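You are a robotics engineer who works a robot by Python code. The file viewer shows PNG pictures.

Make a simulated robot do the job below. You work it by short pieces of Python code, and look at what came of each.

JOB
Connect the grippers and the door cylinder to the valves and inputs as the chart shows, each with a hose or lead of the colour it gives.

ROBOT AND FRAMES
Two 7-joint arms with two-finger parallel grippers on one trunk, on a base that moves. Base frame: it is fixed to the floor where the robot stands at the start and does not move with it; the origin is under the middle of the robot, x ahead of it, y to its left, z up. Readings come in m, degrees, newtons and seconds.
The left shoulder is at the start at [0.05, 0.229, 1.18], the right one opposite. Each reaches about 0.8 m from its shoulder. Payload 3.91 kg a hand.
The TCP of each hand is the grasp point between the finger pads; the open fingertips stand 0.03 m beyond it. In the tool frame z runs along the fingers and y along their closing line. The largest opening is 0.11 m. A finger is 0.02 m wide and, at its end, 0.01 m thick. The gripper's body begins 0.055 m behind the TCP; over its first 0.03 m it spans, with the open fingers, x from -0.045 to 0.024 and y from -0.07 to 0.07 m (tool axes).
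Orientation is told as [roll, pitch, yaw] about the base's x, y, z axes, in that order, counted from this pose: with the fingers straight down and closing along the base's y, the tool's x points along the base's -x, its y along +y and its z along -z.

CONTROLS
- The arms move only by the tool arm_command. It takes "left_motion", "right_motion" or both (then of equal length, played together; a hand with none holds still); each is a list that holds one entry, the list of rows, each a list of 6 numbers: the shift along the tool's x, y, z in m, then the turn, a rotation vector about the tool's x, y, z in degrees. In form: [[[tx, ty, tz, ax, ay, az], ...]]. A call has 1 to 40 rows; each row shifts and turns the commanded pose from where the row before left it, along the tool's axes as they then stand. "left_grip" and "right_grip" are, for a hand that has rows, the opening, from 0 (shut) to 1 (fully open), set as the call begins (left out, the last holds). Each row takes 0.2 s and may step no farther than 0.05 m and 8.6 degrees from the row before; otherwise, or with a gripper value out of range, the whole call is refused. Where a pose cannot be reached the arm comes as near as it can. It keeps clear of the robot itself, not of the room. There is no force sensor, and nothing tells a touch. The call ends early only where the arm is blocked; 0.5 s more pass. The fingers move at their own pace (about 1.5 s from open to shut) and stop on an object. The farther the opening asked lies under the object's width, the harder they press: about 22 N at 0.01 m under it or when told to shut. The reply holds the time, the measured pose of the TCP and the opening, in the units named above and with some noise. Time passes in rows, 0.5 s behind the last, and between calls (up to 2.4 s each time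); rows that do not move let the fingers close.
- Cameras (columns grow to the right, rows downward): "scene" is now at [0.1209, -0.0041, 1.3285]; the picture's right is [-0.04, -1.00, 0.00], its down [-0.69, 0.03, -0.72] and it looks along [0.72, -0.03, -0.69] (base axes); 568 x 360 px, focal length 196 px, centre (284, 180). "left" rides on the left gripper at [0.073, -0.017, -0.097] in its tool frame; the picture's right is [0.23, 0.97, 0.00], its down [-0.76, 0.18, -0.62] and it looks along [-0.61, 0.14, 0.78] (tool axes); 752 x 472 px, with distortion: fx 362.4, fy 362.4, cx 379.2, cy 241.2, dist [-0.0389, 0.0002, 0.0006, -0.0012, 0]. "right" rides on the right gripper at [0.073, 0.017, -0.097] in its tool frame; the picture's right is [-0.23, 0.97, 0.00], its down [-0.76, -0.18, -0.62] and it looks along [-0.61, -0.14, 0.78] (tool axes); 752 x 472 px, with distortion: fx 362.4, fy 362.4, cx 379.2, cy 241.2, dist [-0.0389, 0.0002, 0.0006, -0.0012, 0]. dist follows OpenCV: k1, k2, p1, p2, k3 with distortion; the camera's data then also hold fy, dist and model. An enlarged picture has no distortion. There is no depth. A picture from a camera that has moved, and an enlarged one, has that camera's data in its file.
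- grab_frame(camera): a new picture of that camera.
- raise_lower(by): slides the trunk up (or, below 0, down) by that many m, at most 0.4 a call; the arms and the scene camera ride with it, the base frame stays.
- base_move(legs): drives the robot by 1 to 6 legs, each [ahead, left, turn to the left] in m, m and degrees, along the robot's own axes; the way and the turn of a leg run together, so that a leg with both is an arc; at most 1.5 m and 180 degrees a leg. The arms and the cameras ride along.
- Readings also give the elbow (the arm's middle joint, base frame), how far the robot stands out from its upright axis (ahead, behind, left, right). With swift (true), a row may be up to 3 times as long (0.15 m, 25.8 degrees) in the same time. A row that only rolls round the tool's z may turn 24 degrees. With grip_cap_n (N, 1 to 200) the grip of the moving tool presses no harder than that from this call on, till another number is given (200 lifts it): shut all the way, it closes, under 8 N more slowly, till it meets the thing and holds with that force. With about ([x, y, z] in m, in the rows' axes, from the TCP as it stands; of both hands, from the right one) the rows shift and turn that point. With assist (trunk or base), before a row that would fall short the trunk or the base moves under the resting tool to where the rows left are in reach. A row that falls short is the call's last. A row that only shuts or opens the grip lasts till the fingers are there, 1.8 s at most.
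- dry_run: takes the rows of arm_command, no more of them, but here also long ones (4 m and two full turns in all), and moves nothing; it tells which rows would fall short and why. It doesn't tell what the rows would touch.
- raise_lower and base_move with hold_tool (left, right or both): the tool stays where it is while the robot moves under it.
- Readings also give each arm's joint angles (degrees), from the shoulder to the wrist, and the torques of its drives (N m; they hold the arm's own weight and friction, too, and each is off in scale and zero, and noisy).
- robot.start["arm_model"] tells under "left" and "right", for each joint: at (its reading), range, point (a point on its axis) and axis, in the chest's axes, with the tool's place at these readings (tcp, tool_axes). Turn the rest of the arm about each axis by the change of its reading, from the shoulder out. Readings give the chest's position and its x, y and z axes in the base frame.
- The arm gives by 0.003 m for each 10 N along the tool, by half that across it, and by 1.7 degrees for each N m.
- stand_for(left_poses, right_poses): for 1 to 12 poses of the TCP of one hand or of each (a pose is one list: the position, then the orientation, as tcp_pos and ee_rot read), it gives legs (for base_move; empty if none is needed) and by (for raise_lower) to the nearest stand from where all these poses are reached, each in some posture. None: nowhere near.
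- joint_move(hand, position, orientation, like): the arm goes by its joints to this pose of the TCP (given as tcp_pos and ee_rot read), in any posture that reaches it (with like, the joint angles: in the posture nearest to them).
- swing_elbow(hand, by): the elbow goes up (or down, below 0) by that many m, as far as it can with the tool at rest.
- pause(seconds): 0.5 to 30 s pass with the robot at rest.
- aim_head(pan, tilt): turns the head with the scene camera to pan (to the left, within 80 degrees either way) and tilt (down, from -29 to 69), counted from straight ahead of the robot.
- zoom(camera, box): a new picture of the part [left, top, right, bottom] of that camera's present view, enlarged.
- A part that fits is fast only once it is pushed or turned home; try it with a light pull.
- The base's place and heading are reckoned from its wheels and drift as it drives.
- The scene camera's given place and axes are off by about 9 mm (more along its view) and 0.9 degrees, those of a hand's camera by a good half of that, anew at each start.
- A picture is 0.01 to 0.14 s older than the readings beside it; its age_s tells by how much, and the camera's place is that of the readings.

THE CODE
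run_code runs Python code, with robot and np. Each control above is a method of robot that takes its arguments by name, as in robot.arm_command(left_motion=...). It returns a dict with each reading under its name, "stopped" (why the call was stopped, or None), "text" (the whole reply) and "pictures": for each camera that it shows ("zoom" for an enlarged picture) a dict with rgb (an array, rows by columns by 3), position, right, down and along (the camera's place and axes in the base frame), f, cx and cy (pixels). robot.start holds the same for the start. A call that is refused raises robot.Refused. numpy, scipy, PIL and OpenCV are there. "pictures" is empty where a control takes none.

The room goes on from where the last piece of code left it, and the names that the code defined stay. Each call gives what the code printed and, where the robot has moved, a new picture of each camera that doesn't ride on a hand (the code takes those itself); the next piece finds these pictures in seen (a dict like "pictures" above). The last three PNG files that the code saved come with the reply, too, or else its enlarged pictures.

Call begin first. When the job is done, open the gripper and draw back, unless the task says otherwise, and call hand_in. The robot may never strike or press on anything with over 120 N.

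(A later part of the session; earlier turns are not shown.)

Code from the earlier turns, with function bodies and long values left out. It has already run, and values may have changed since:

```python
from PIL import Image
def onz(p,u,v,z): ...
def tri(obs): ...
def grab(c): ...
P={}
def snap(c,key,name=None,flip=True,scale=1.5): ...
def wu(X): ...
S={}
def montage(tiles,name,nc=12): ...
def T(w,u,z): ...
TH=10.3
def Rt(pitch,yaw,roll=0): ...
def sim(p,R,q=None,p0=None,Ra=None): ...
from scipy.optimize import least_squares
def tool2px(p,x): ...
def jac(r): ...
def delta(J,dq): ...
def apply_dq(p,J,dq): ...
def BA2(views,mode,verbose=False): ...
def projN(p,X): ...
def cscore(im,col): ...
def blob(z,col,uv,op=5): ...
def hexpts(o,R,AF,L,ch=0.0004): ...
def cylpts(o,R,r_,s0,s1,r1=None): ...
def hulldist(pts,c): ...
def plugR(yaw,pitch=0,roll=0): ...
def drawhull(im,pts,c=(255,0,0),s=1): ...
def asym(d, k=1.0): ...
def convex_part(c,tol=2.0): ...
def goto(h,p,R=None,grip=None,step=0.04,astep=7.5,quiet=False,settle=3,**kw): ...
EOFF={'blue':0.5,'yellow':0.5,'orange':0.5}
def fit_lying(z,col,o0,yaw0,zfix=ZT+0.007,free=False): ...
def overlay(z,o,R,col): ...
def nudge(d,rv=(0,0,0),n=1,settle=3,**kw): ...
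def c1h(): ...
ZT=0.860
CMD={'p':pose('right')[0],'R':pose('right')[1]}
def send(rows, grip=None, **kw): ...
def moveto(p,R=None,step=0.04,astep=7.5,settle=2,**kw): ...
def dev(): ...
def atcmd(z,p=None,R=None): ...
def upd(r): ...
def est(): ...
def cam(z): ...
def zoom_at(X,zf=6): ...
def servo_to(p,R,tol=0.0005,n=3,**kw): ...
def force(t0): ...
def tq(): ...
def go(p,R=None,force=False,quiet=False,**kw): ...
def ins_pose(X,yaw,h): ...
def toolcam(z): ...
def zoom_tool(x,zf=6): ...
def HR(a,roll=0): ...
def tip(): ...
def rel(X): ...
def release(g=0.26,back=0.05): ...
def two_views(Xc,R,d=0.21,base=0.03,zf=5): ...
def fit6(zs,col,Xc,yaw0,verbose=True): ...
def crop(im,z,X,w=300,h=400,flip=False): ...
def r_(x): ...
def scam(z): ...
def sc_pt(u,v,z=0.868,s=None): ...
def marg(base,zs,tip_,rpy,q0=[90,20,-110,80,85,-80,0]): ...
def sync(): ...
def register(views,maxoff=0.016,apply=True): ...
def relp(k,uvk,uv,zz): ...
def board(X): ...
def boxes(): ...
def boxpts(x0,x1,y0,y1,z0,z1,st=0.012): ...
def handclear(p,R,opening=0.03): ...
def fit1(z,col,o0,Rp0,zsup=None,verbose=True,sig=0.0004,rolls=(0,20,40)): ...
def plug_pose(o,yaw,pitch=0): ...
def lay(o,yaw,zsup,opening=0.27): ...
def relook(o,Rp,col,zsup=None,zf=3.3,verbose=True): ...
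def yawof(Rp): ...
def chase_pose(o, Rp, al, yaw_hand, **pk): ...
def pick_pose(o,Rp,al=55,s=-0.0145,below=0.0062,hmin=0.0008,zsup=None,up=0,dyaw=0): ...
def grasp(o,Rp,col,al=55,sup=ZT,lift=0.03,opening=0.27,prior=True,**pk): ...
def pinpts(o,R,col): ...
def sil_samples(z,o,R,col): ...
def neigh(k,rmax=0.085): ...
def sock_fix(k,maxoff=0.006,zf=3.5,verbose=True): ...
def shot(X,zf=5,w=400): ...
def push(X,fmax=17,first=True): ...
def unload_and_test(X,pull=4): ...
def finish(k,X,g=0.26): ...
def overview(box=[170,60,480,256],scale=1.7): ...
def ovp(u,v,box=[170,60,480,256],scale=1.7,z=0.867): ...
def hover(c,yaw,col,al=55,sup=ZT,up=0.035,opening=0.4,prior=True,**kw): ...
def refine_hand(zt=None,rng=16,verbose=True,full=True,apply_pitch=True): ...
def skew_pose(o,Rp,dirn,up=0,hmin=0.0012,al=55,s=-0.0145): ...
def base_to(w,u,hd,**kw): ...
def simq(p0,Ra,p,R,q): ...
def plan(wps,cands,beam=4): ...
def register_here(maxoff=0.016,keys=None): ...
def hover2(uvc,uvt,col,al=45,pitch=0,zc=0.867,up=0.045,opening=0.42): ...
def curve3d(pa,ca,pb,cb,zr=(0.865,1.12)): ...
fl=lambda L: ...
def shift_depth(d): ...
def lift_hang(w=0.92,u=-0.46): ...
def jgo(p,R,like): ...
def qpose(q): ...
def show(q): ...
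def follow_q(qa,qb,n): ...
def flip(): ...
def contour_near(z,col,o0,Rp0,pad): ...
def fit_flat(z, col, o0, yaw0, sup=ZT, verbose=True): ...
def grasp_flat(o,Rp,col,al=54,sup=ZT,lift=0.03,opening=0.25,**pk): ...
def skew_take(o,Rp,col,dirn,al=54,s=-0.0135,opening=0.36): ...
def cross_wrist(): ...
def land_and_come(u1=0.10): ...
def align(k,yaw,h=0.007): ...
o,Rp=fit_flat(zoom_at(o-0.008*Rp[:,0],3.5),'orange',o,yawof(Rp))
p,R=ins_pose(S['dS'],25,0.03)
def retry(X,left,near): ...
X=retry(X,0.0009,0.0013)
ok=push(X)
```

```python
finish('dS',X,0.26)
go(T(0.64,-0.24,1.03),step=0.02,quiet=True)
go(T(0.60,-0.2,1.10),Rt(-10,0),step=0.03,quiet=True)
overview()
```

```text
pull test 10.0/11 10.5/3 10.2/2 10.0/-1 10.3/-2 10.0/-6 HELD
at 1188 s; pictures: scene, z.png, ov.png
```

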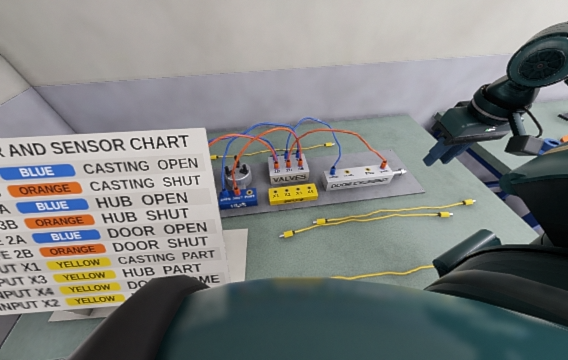

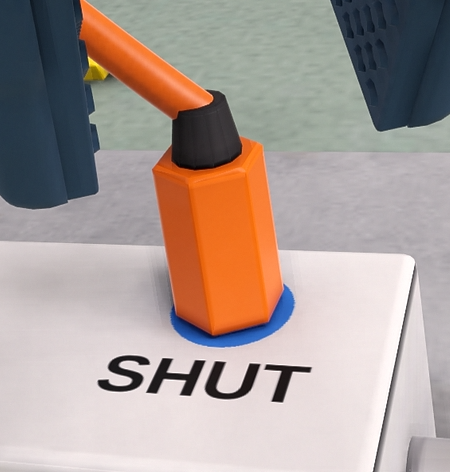

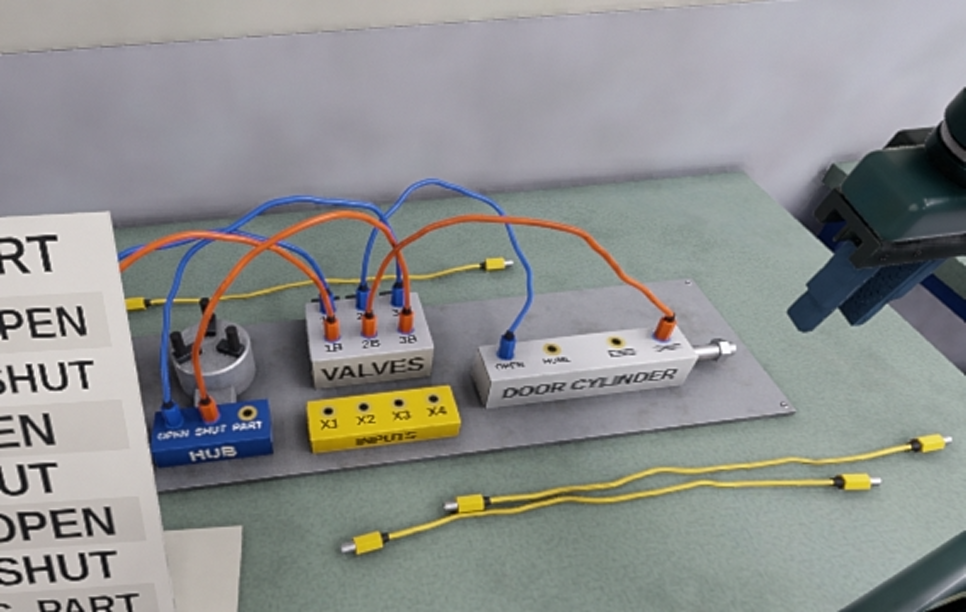

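```python
c=ovp(368,542);tp=ovp(345,549);yw=np.degrees(np.arctan2(*(wu(tp)-wu(c))[[1,0]]));print(wu(c),yw)
go(T(0.57,0.02,1.0),Rt(45,-80),step=0.03,quiet=True)
o,Rp=hover(c,yw,'yellow',al=54,up=0.03,opening=0.33)
o,Rp=fit_flat(zoom_at(o-0.008*Rp[:,0],3.5),'yellow',np.r_[o[:2],0.867],yawof(Rp))
grasp_flat(o,Rp,'yellow',al=54,opening=0.25)
```

```text
[0.5927 0.1344 0.867 ] 98.543918910799
at [0.5972 0.1144 0.9203] [  0.3  54.1 -81.9] w 0.036 q [ 59  70 -99 116 128 -24  98] chart 0.09 armz 0.93 err 0.0041
centre [0.5923 0.1355 0.8669] yaw(table) 96.1 pitch(down+) 0.0 roll 0.3 low 0.8599 res 0.23
flat centre [0.5924 0.1354 0.867 ] yaw 96.1 res 0.26 n 121
flat centre [0.5917 0.1346 0.867 ] yaw 96.0 res 1.01 n 172
in tool [-3.7 -0.2 27.6] [0.588 0.    0.809] F [-1.4 -0.5  2. ] C1h 0.4
width 0.0148
in-hand shift along 0.21 lateral -0.34 mm, pitch 0 roll -2 score 7.9 [ 3.5 -0.3 37.4] lean 36.0
at 1200 s; pictures: scene, z.png, m.png
```

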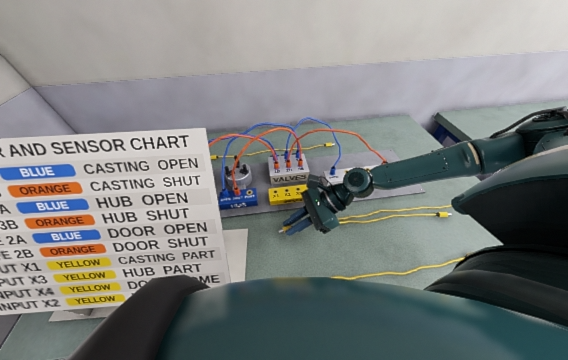

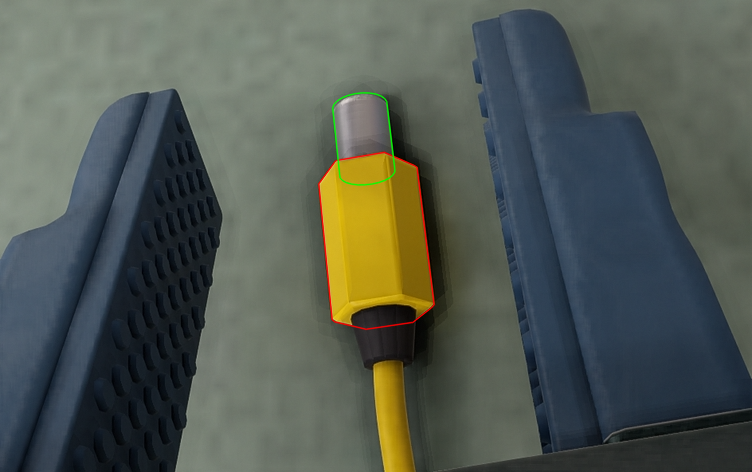

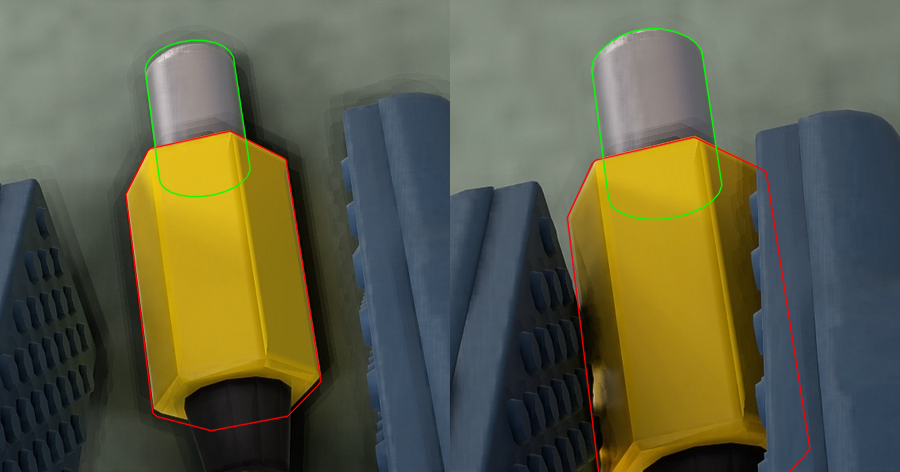

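```python
def hang_front():
    go(T(0.59,0.09,1.0),Rt(54,-90),step=0.02,quiet=True)
    go(T(0.57,0.0,1.12),Rt(58,-92),step=0.015,astep=3,quiet=True)
    go(T(0.56,-0.14,1.25),Rt(78,-108),step=0.012,astep=3,quiet=True)
    go(T(0.55,-0.21,1.355),Rt(86,-132),step=0.008,astep=3)
hang_front();land_and_come(0.11)
p,R=ins_pose(S['X1'],8,0.03);print(sim(*ins_pose(S['X1'],8,-0.012)))
go(T(0.68,0.13,1.01),R,step=0.02,astep=6,quiet=True)
go(p,R,step=0.012)
im2=refine_hand(apply_pitch=False);snap('right','v1',scale=1);overview()
```

```text
at [ 0.5495 -0.2111  1.3554] [  -4.7   85.9 -137. ] w 0.0148 q [123 135 -70 117 146 -72 145] chart 0.29 armz 1.20 err 0.0013
at [0.611  0.1097 1.1211] [  0.   48.  -85.6] w 0.0148 q [ 121   79 -124  132  122  -43  138] chart 0.10 armz 1.14 err 0.0015
at [0.6511 0.0903 1.0801] [  0.    0.1 -35.2] w 0.0148 q [ 121   49 -123  120  103  -73  115] chart 0.07 armz 1.14 err 0.0012
{'q': array([  82.,   40., -117.,  117.,   30.,  -71.,  106.]), 'err': np.float64(0.0), 'margin': 22, 'chart': np.float64(0.04), 'armz': np.float64(0.961)}
at [0.7078 0.1458 0.9657] [  0.  -35.9   7.6] w 0.0148 q [  97   38 -126  121   39  -68  111] chart 0.04 armz 1.00 err 0.0017
in-hand shift along 0.06 lateral 0.29 mm, pitch 0 roll -2 score 9.2 [ 3.6 -0.  37.5] lean 36.0
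at 1234 s; pictures: scene, v1.png, ov.png
```

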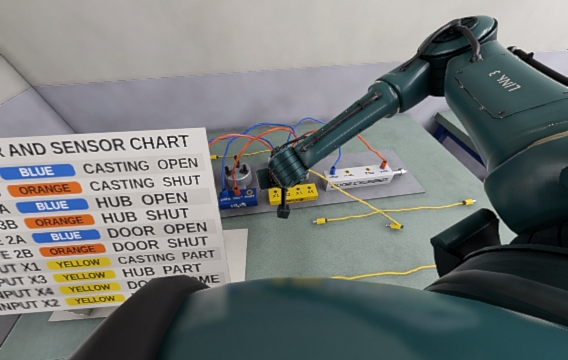

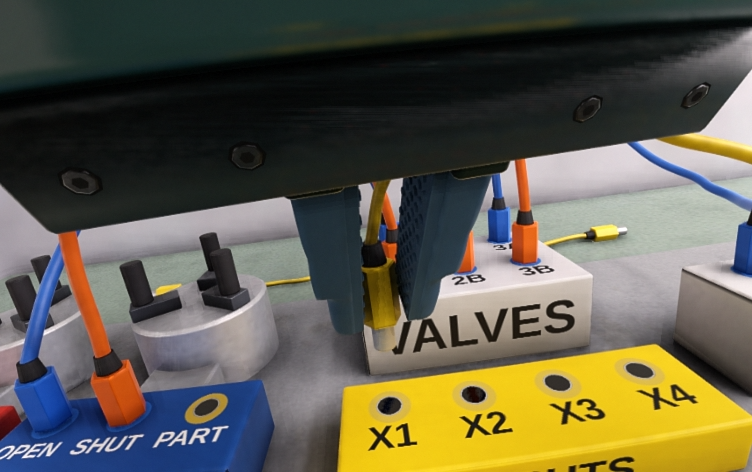

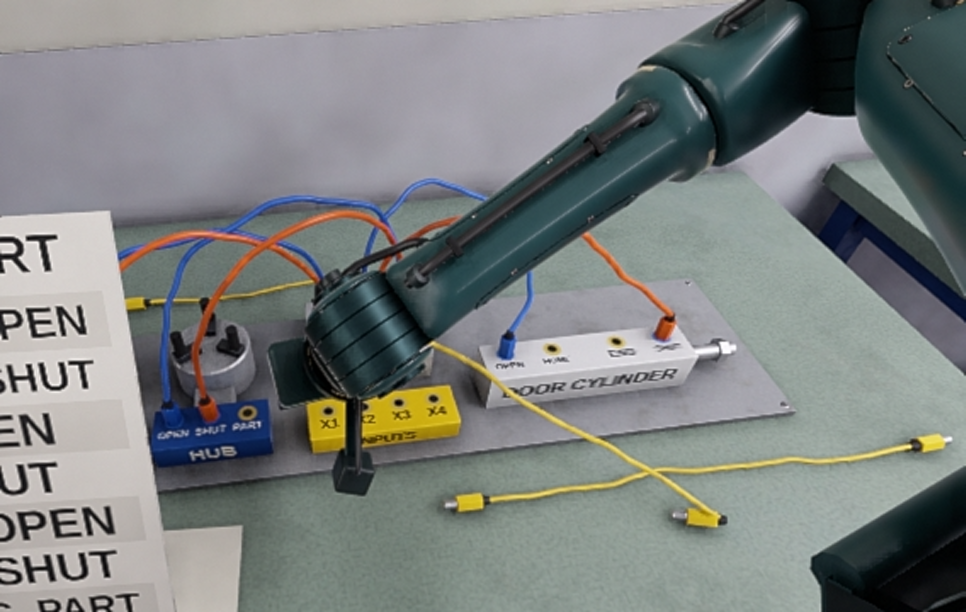

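```python
X=align('X1',8,h=0.009);ok=push(X);print(ok)
```

```text
{'body': [(70, 'inputs'), (79, 'hS'), (81, 'hubcast')], 'fingers': [(2, 'inputs'), (27, 'plate'), (34, 'table')]}
seen ['X1', 'X2', 'X3', 'hP'] shift [-0.2  0.6 -0.2] res 0.18 tip-socket [-0.9  0.2 16.4]
shift [0.5 0.  0.2] tip-socket [0.5 0.1 8.6]
depth/force -1.1/0 0.4/1 2.3/2 3.4/4 5.4/4 5.6/6 6.6/9 7.3/10 11.3/10 11.8/11 11.6/14 12.6/20 F [-3.8 -4.  20.1] rel [ -0.5   2.1 -12.6] w 0.0148
True
at 1247 s; pictures: scene, m.png
```

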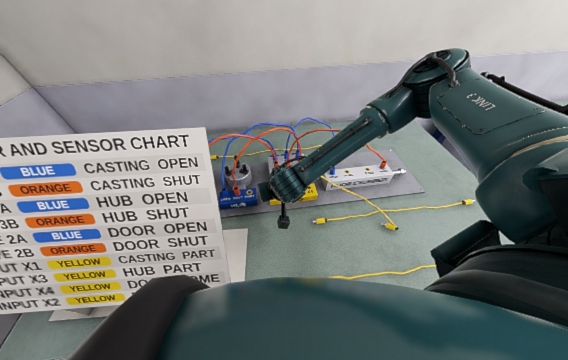

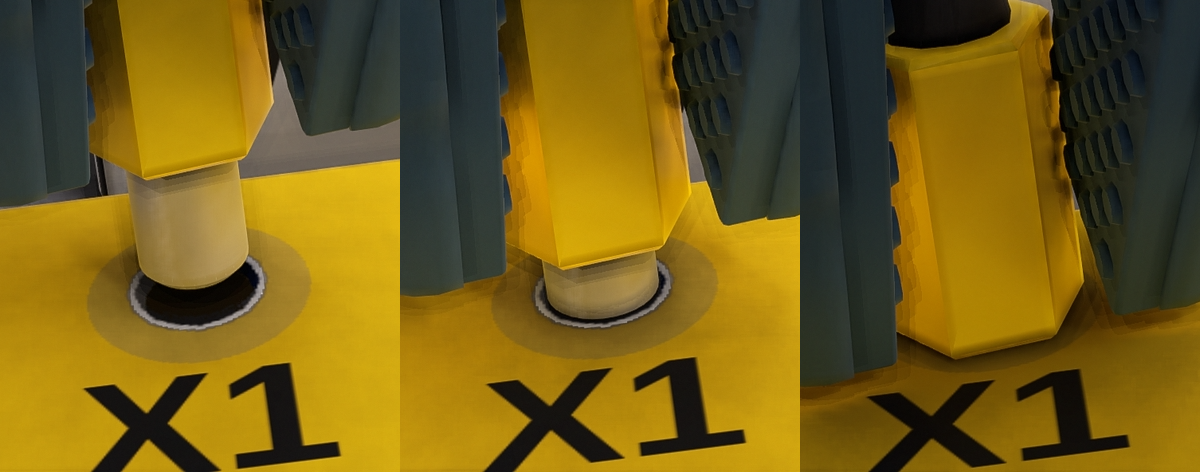

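```python
finish('X1',X,0.26)
go(T(0.66,0.12,1.04),step=0.02,quiet=True)
go(T(0.64,0.03,1.10),Rt(-5,0),step=0.025,quiet=True)
go(T(0.57,-0.17,1.0),Rt(20,-60),step=0.025,grip=0.6)
snap('right','v1',flip=False,scale=1);overview()
```

```text
pull test 12.3/9 11.7/3 12.4/0 12.2/-3 11.9/-7 HELD
at [ 0.5677 -0.1697  0.9986] [ -0.1  20.3 -60.8] w 0.0658 q [ 111  114 -119  120   98  -88   85] chart 0.29 armz 1.05 err 0.0027
at 1261 s; pictures: scene, z.png, v1.png, ov.png
```

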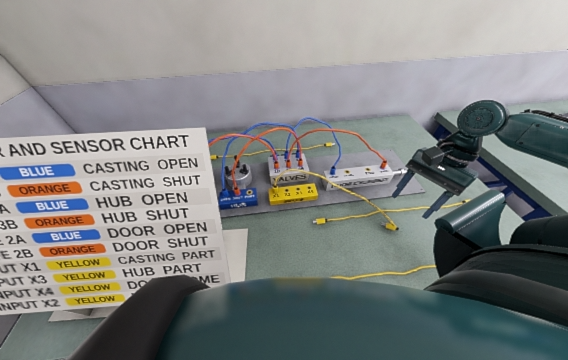

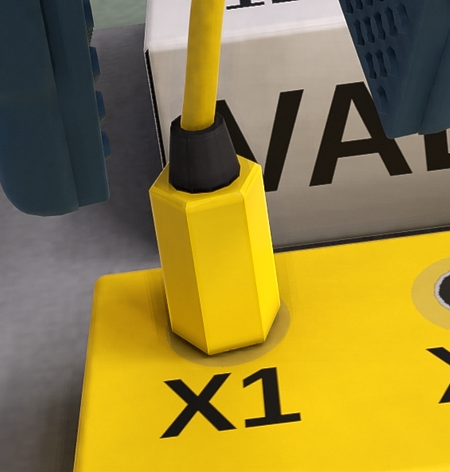

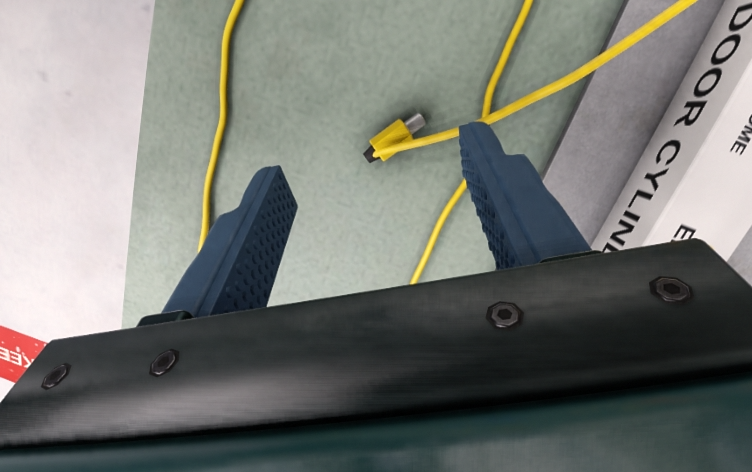

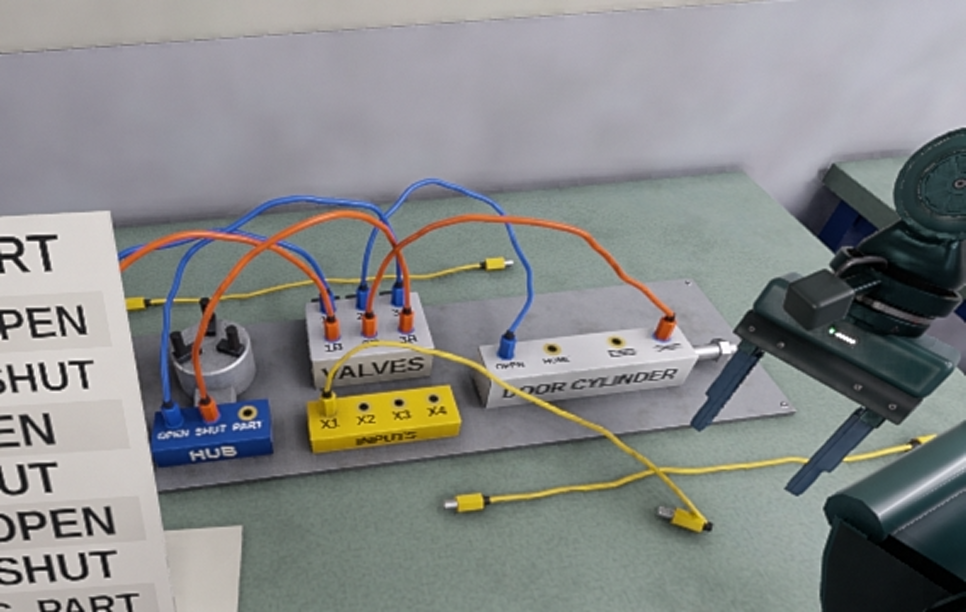

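```python
overview()
snap('right','v2')
```

```text
at 1261 s; pictures: ov.png, v2.png
```

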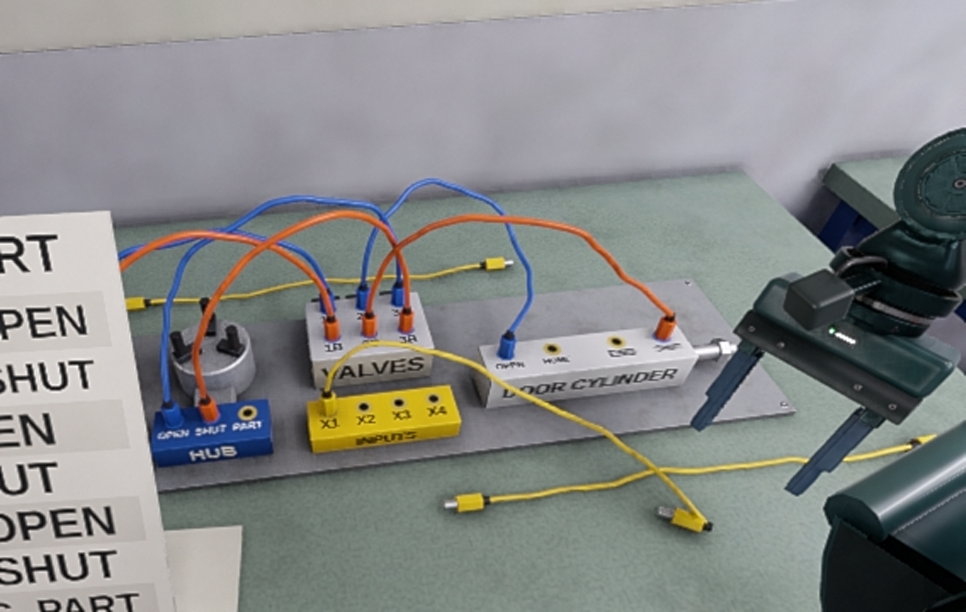

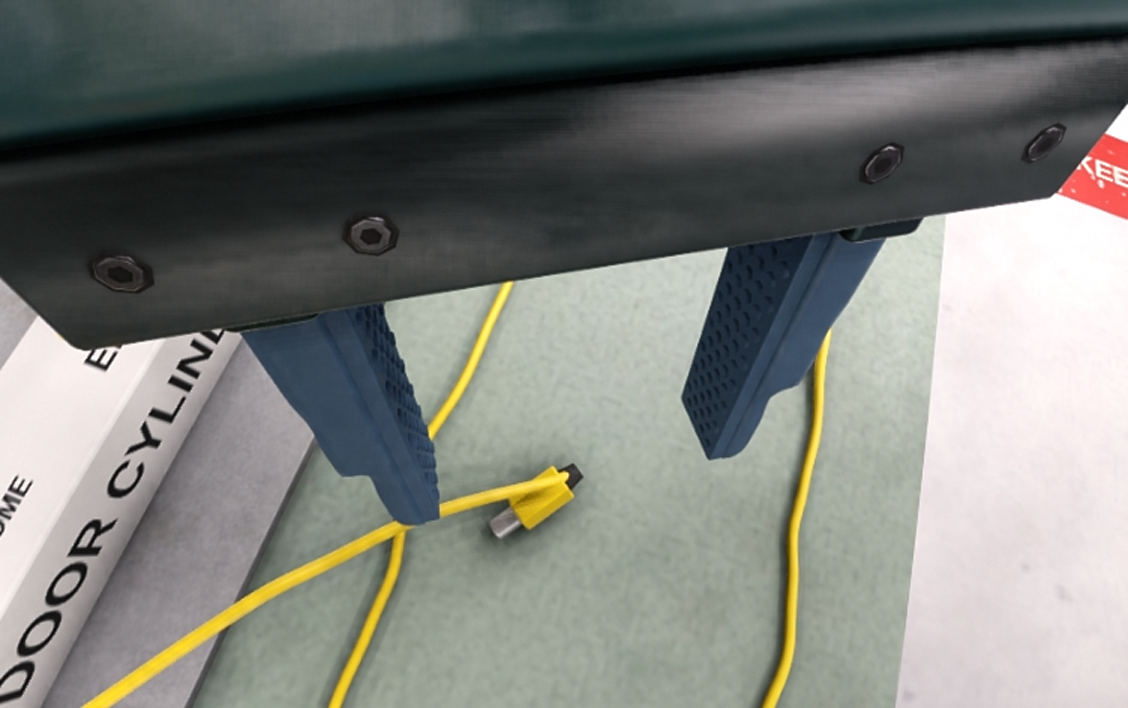

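```python
c2=cam(P['v2'])
def unflip(u,v,s=1.5): return 751-((u+0.5)/s-0.5),471-((v+0.5)/s-0.5)
for nm,uv in dict(tip=(497,527),cen=(541,497),sr=(575,473),l1=(480,497),l2=(400,527),l3=(300,578)).items():
    print(nm,[wu(onz(c2,*unflip(*uv),z)) for z in (0.867,0.885,0.90)])
for nm,uv in dict(tip=(659,511),cen=(687,520),sr=(709,526),l1=(680,492),l2=(657,469),l3=(612,435)).items():
    print(nm,[wu(ovp(*uv,z=z)) for z in (0.867,0.885,0.90)])
```

```text
tip [array([ 0.5768, -0.1385,  0.867 ]), array([ 0.5763, -0.1385,  0.885 ]), array([ 0.5759, -0.1385,  0.9   ])]
cen [array([ 0.5629, -0.1558,  0.867 ]), array([ 0.5634, -0.1545,  0.885 ]), array([ 0.5638, -0.1534,  0.9   ])]
sr [array([ 0.5517, -0.17  ,  0.867 ]), array([ 0.5531, -0.1676,  0.885 ]), array([ 0.5542, -0.1656,  0.9   ])]
l1 [array([ 0.5877, -0.148 ,  0.867 ]), array([ 0.5864, -0.1472,  0.885 ]), array([ 0.5853, -0.1466,  0.9   ])]
l2 [array([ 0.6152, -0.1265,  0.867 ]), array([ 0.6119, -0.1273,  0.885 ]), array([ 0.609 , -0.1281,  0.9   ])]
l3 [array([ 0.6459, -0.096 ,  0.867 ]), array([ 0.6402, -0.0991,  0.885 ]), array([ 0.6355, -0.1018,  0.9   ])]
tip [array([ 0.5782, -0.1351,  0.867 ]), array([ 0.5699, -0.1241,  0.885 ]), array([ 0.5629, -0.1148,  0.9   ])]
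cen [array([ 0.5654, -0.1557,  0.867 ]), array([ 0.5575, -0.1439,  0.885 ]), array([ 0.551, -0.134,  0.9  ])]
sr [array([ 0.5565, -0.172 ,  0.867 ]), array([ 0.549 , -0.1596,  0.885 ]), array([ 0.5427, -0.1493,  0.9   ])]
l1 [array([ 0.5936, -0.1642,  0.867 ]), array([ 0.5847, -0.1521,  0.885 ]), array([ 0.5773, -0.142 ,  0.9   ])]
l2 [array([ 0.6211, -0.1552,  0.867 ]), array([ 0.6112, -0.1435,  0.885 ]), array([ 0.603 , -0.1336,  0.9   ])]
l3 [array([ 0.6668, -0.1301,  0.867 ]), array([ 0.6553, -0.1192,  0.885 ]), array([ 0.6457, -0.1101,  0.9   ])]
at 1261 s; pictures: none, as the robot has not moved
```

```python
print(sim(T(0.595,-0.14,0.96),Rt(0,38)))
go(T(0.595,-0.14,0.96),Rt(0,38),step=0.02,grip=0.32)
snap('right','v3')
overview()
```

```text
{'q': array([ 72.,  99., -96., 129.,  77., -70.,  10.]), 'err': np.float64(0.0), 'margin': 15, 'chart': np.float64(0.286), 'armz': np.float64(1.019)}
at [ 0.5931 -0.1409  0.96  ] [ 0.4  0.  37.5] w 0.035 q [ 101  102 -122  129   75  -75    8] chart 0.29 armz 1.02 err 0.0021
at 1264 s; pictures: scene, v3.png, ov.png
```

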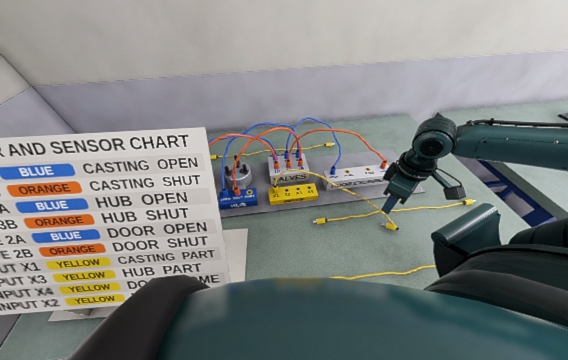

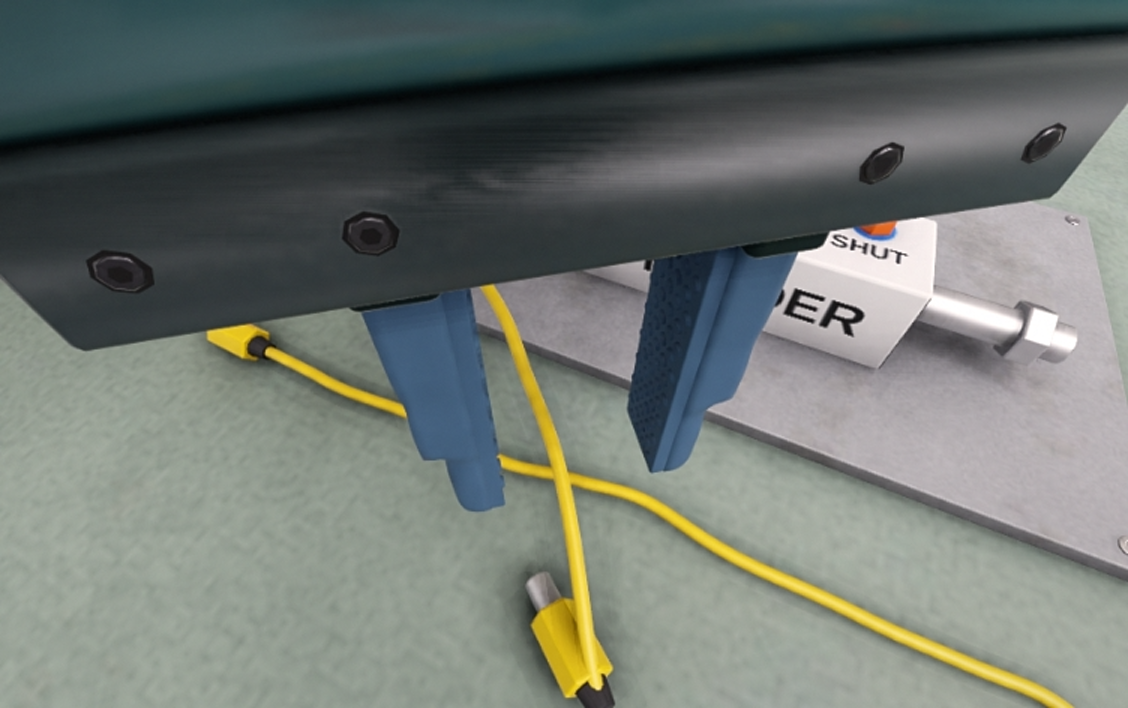

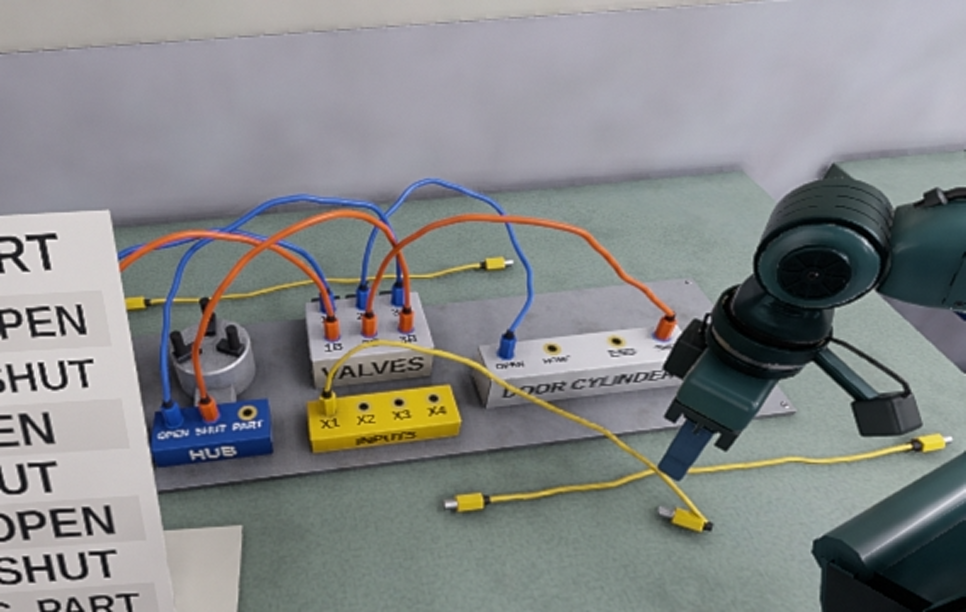

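```python
go(T(0.596,-0.139,0.915),step=0.01)
snap('right','v3',scale=1)
r=send([[0]*6],grip=0,grip_cap_n=4);r=send([[0]*6]*2);print(r['right_gripper_width'])
go(T(0.596,-0.139,0.975),step=0.008)
snap('right','v4',scale=1)
overview()
```

```text
at [ 0.5934 -0.1393  0.9167] [ 0.5 -0.  37.3] w 0.035 q [  96   97 -127  125   71  -66   11] chart 0.29 armz 0.98 err 0.0031
0.0043
at [ 0.5942 -0.1388  0.9745] [ 0.5 -0.  37.3] w 0.0043 q [  99  102 -117  130   77  -78    8] chart 0.29 armz 1.03 err 0.0019
at 1272 s; pictures: scene, v3.png, v4.png, ov.png
```

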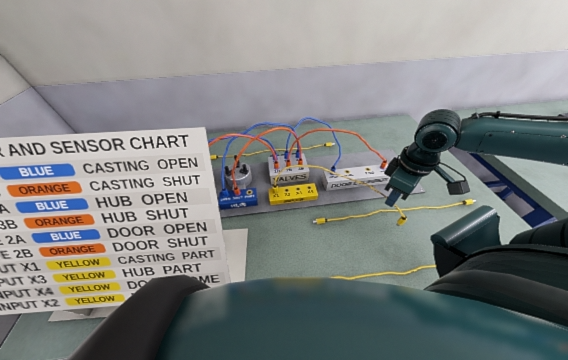

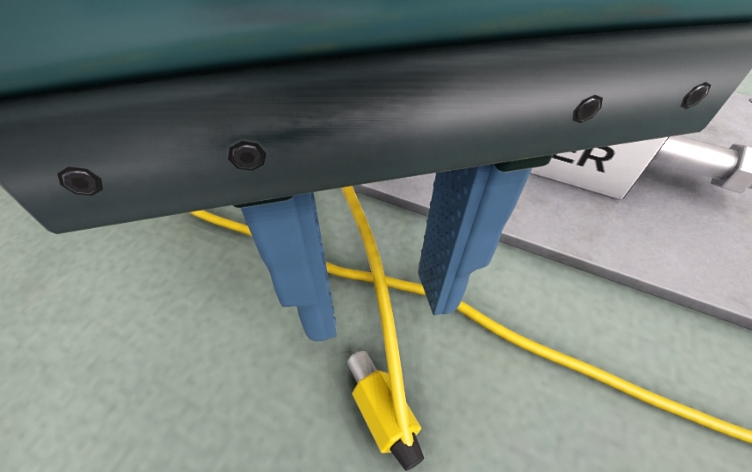

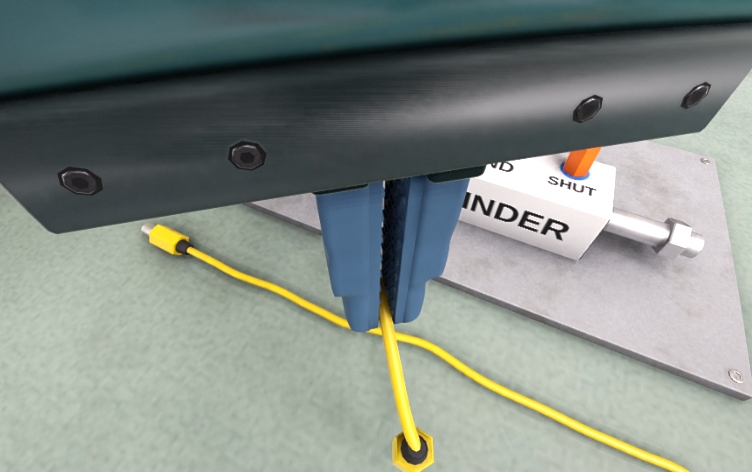

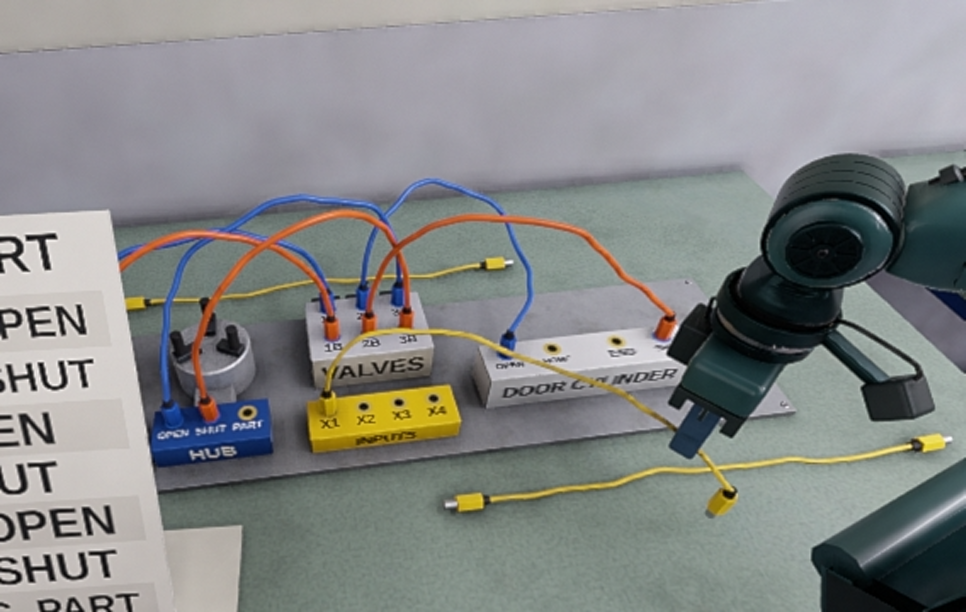

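```python
def ovuv(u,v,box=[170,60,480,256],scale=1.7): return box[0]+(u+0.5)/scale*(box[2]-box[0])/568-0.5,box[1]+(v+0.5)/scale*(box[2]-box[0])/568-0.5
c4=cam(P['v4']);sc=scam(seen['scene'])
K,e=tri([(c4,751-414,471-449),(sc,*ovuv(731,490))]);print(wu(K),e)
pe,Re=est();kt=Re.T@(K-pe);print(kt)
def kink_to(rad_,z,hd=62,**kw):
    X1=wu(S['X1']);Kt=T(X1[0]-rad_*np.cos(np.radians(hd)),X1[1]-rad_*np.sin(np.radians(hd)),z);R=Rt(0,hd)
    return go(Kt-R@kt,R,**kw)
kink_to(0.392,0.918,step=0.006,astep=3)
upd(robot.pause(seconds=1))
snap('right','v4',scale=1)
overview()
```

```text
[ 0.5579 -0.1678  0.9252] [0.0015, 0.0015]
[ 0.04652888 -0.00151101  0.04927869]
at [ 0.5613 -0.1538  0.9665] [ 0.   0.  61.5] w 0.0043 q [  94  109 -115  134   74  -76  -18] chart 0.29 armz 1.03 err 0.0022
at 1276 s; pictures: scene, v4.png, ov.png
```

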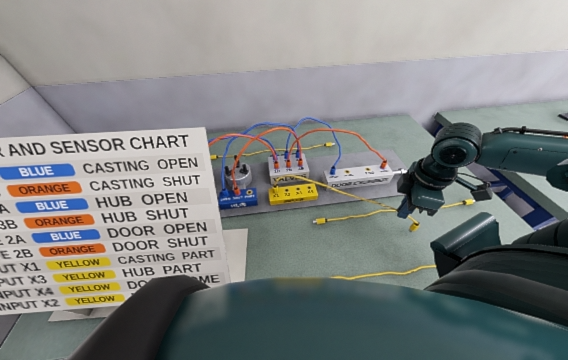

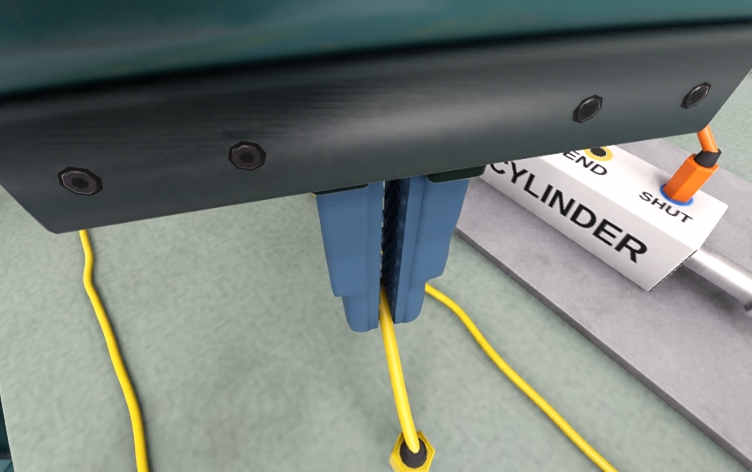

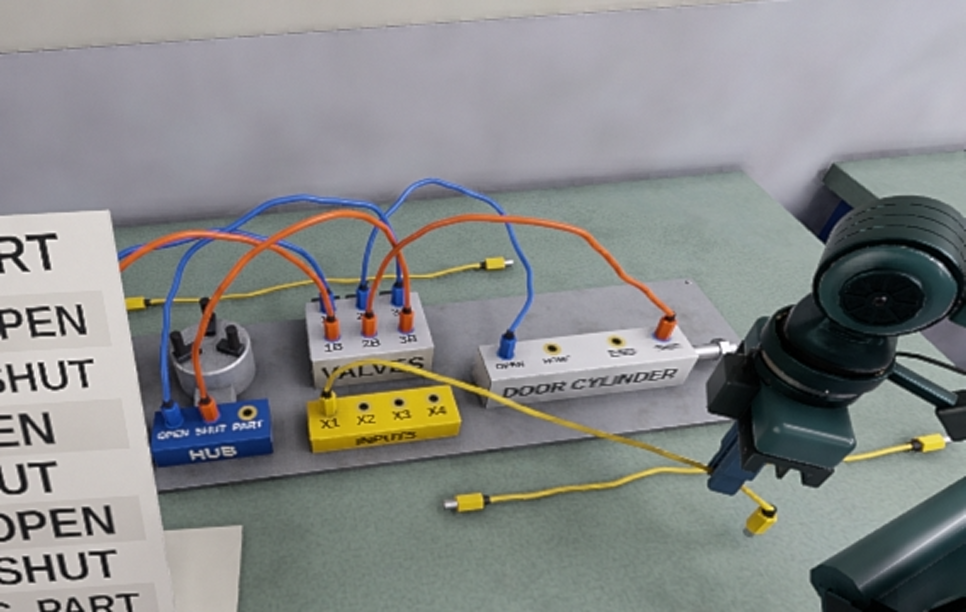

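```python
ims=[]
for rd,z_ in [(0.395,0.903),(0.384,0.900),(0.372,0.894),(0.362,0.884),(0.356,0.872)]:
    kink_to(rd,z_,step=0.004,quiet=True)
    ims.append(grab('right')['rgb'][::-1,::-1][250:,280:520])
montage(ims,'m.png');overview()
```

```text
at 1282 s; pictures: scene, m.png, ov.png
```

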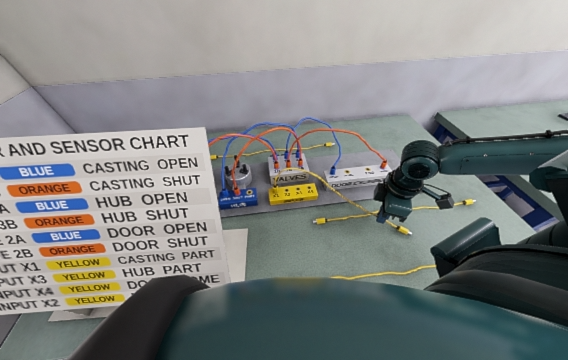

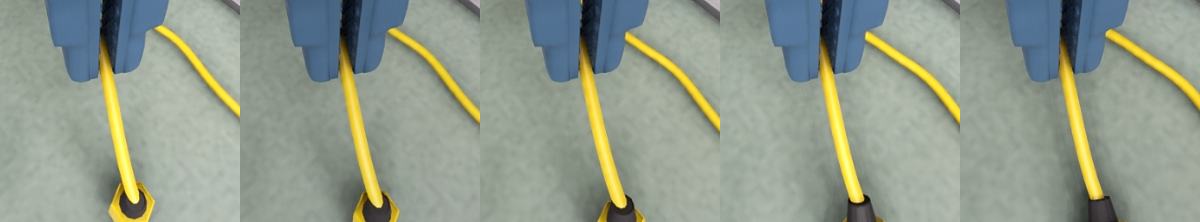

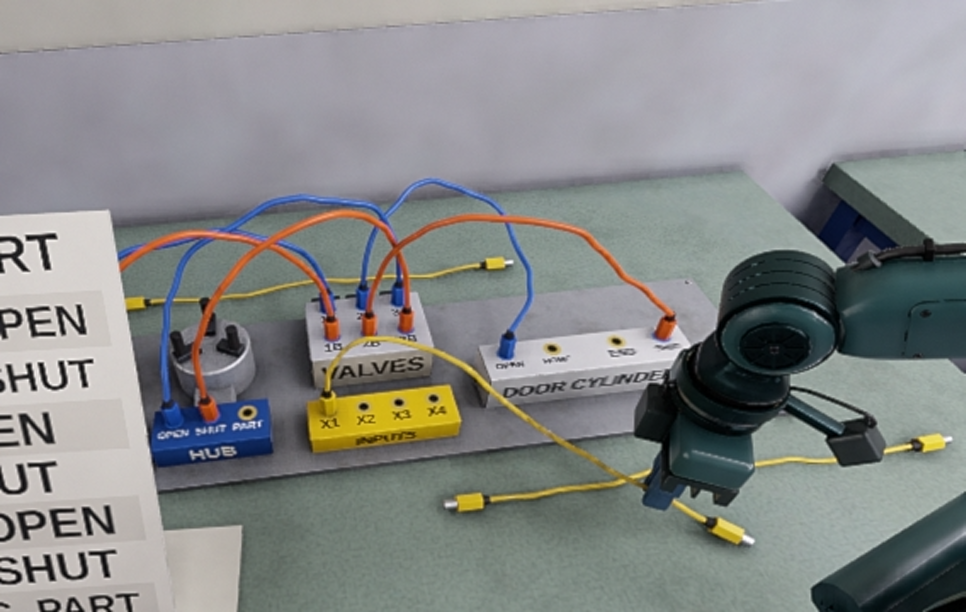

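```python
kink_to(0.378,0.869,step=0.003,quiet=True)
send([[0]*6],grip=0.3,grip_cap_n=200);send([[0]*6]*3)
go(CMD['p']+[0,0,0.07],step=0.012)
overview()
```

```text
at [ 0.5688 -0.1423  0.9868] [ 0.   0.  61.5] w 0.0332 q [  95  107 -111  135   77  -79  -16] chart 0.29 armz 1.05 err 0.0018
at 1288 s; pictures: scene, ov.png
```

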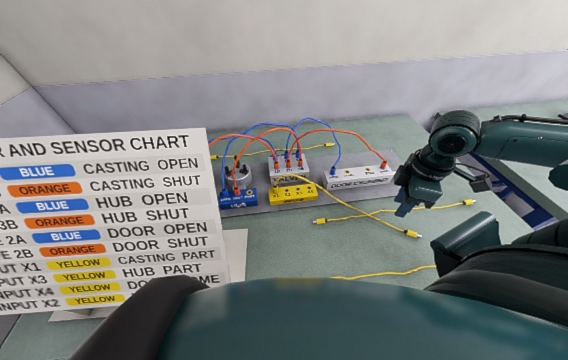

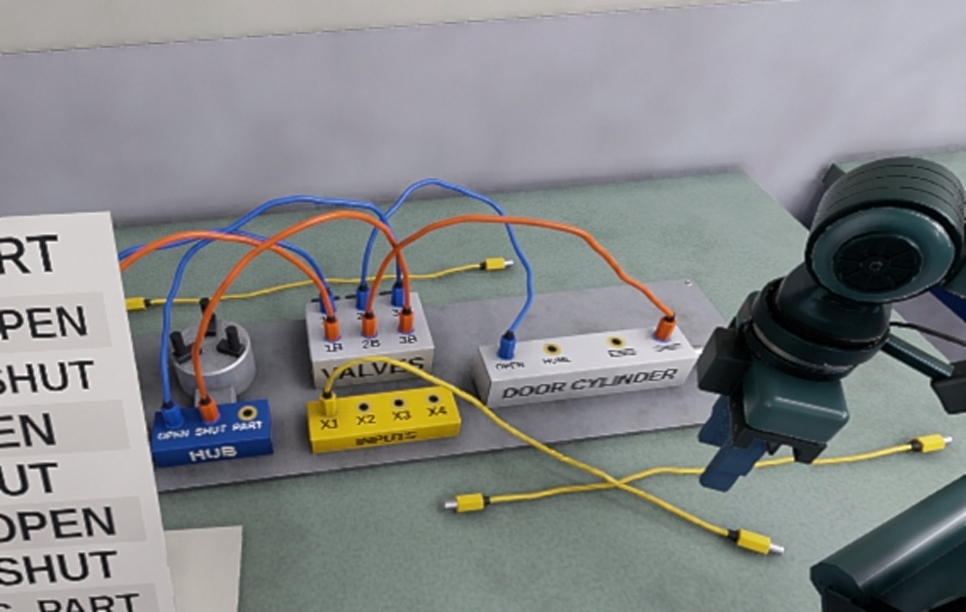

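```python
c=ovp(754,542);tp=ovp(782,550);yw=np.degrees(np.arctan2(*(wu(tp)-wu(c))[[1,0]]));print(wu(c),yw)
Rp=plugR(yw+TH);o=c+0.012*Rp[:,0]
p,R=pick_pose(o,Rp,54);print(handclear(p,R),sim(p,R))
```

```text
[ 0.5356 -0.2029  0.867 ] -119.30220748213868
{'body': [(29, 'table'), (35, 'plate'), (62, 'door')], 'fingers': [(1, 'table'), (71, 'plate'), (114, 'door')]} {'q': array([  64.,   68., -111.,  110.,   69., -106.,    8.]), 'err': np.float64(0.0), 'margin': 9, 'chart': np.float64(0.236), 'armz': np.float64(0.899)}
at 1288 s; pictures: none, as the robot has not moved
```

```python
p,R=pick_pose(o,Rp,50,up=0.035);go(p,R,step=0.02,grip=0.36)
z=zoom_at(o-0.010*Rp[:,0],3);o,Rp=fit_flat(z,'yellow',o,yawof(Rp))
Image.fromarray(overlay(z,o,Rp,'yellow')).save('z.png')
```

```text
at [ 0.5422 -0.1847  0.9216] [-0.1 50.1 60.1] w 0.0393 q [  81   73 -124  118   72 -104    8] chart 0.24 armz 0.94 err 0.0033
flat centre [ 0.5354 -0.1993  0.867 ] yaw -122.0 res 0.72 n 105
at 1290 s; pictures: scene, z.png
```

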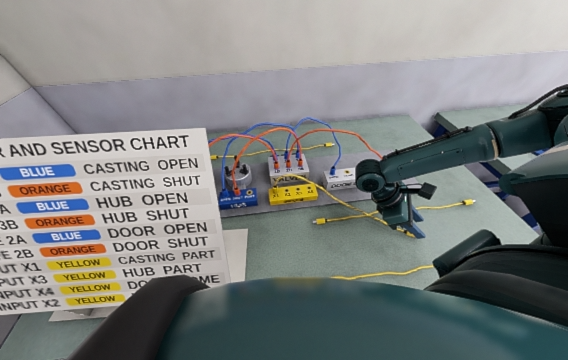

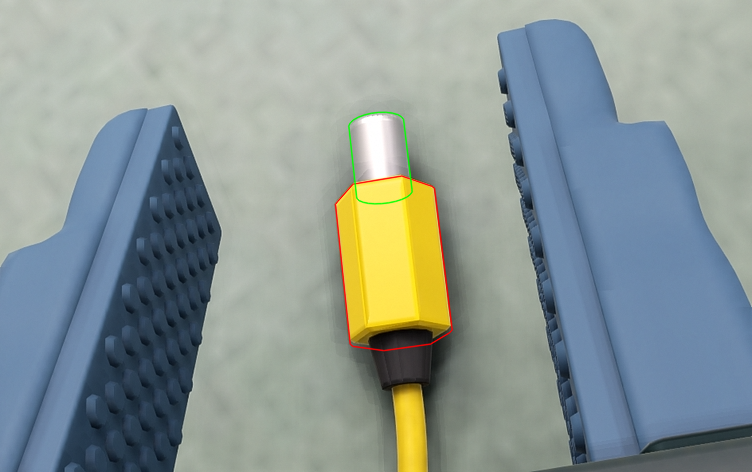

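```python
grasp_flat(o,Rp,'yellow',al=53)
```

```text
flat centre [ 0.5353 -0.1996  0.867 ] yaw -122.9 res 1.61 n 201
Traceback (most recent call last):
  File "code159", line 1, in <module>
    grasp_flat(o,Rp,'yellow',al=53)
    ~~~~~~~~~~^^^^^^^^^^^^^^^^^^^^^
  File "code125", line 25, in grasp_flat
    z0=zoom_at(o-0.008*Rp[:,0],4);o,Rp=fit_flat(z0,col,o,yawof(Rp),sup)
                                       ~~~~~~~~^^^^^^^^^^^^^^^^^^^^^^^^
  File "code125", line 16, in fit_flat
    if res>1.6 or len(c)<60: Image.fromarray(overlay(z,o_,R,col)).save('m.png');raise Exception('poor fit')
                                                                                ^^^^^^^^^^^^^^^^^^^^^^^^^^^
Exception: poor fit
at 1293 s; pictures: scene, m.png
```

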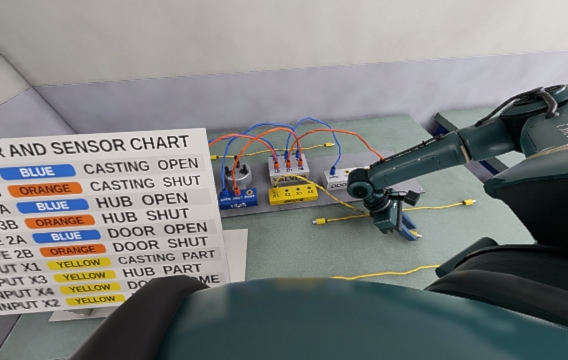

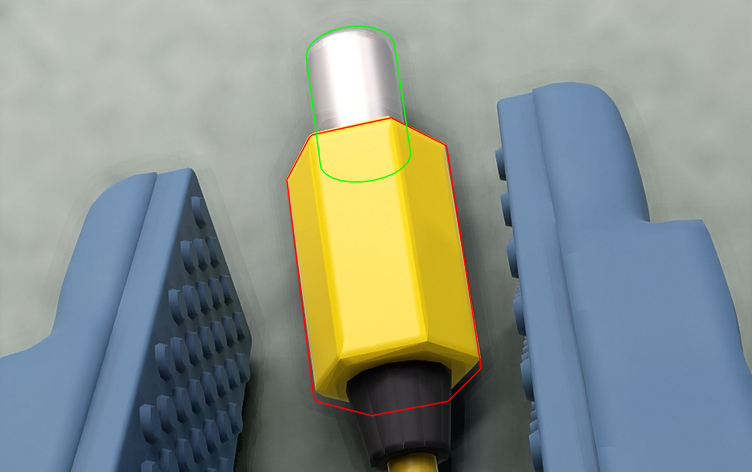

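```python
def fit_flat(z,col,o0,yaw0,sup=ZT,verbose=True):
    y=np.r_[o0[:2],yaw0];mk=lambda y:(np.r_[y[:2],sup+0.007],plugR(y[2]))
    for pad,k in((35,8),(16,3),(8,1.5)):
        c,t=contour_near(z,col,*mk(y),pad);c=c[t<0.75]
        f=lambda y:hulldist(projN(z,hexpts(*mk(y),0.014,0.024)),c)+EOFF[col]*0.7
        y=least_squares(f,y,loss='cauchy',f_scale=k,x_scale=[1e-3,1e-3,3]).x
    o_,R=mk(y);res=np.median(np.abs(f(y)))
    if verbose: print('flat centre',wu(o_-0.012*R[:,0]),'yaw %.1f res %.2f n %d'%(y[2]-TH,res,len(c)))
    if res>2.3 or len(c)<60: Image.fromarray(overlay(z,o_,R,col)).save('m.png');raise Exception('poor fit')
    return o_,R
grasp_flat(o,Rp,'yellow',al=53)
```

```text
flat centre [ 0.5358 -0.1994  0.867 ] yaw -122.9 res 1.46 n 198
in tool [-3.7 -0.7 28.8] [0.598 0.003 0.802] F [0.1 0.3 0.3] C1h 1.2
width 0.0151
in-hand shift along -0.07 lateral -0.09 mm, pitch -2 roll 2 score 8.6 [ 3.4 -0.1 38.4] lean 36.7
at 1299 s; pictures: scene, m.png
```

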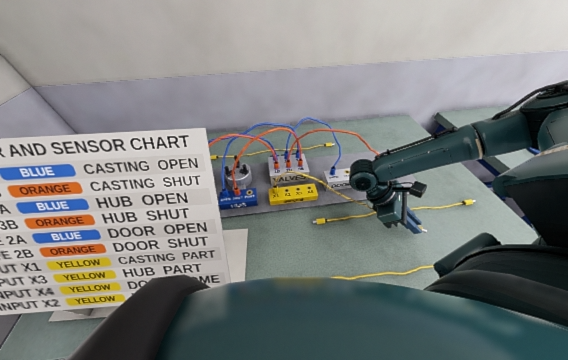

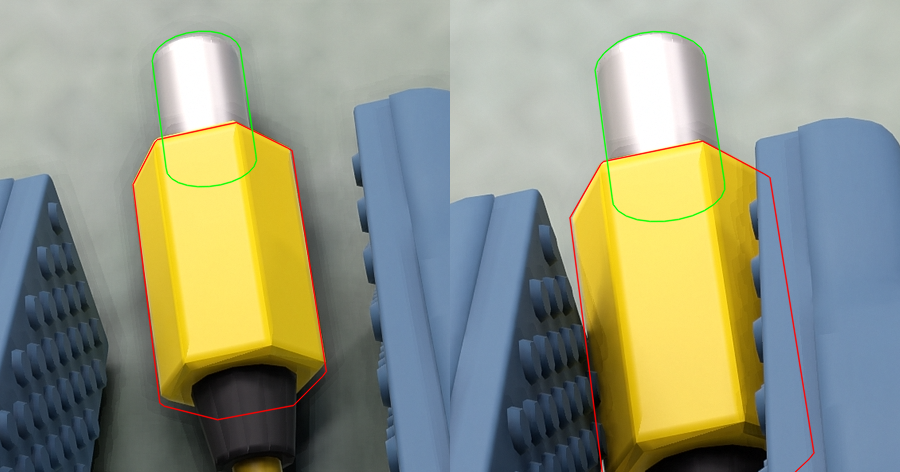

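```python
go(T(0.58,-0.13,1.0),Rt(35,57),step=0.015,astep=5)
go(T(0.66,0.02,1.08),Rt(-15,60),step=0.015,astep=5)
overview()
```

```text
at [ 0.5796 -0.1299  1.0006] [ 0.3 35.1 57. ] w 0.0151 q [  94   77 -114  124   84 -108    8] chart 0.23 armz 1.04 err 0.0007
at [0.6587 0.0219 1.0794] [ -0.  -15.4  59.3] w 0.0151 q [ 98  78 -96 129  90 -75   8] chart 0.17 armz 1.13 err 0.0023
at 1304 s; pictures: scene, ov.png
```

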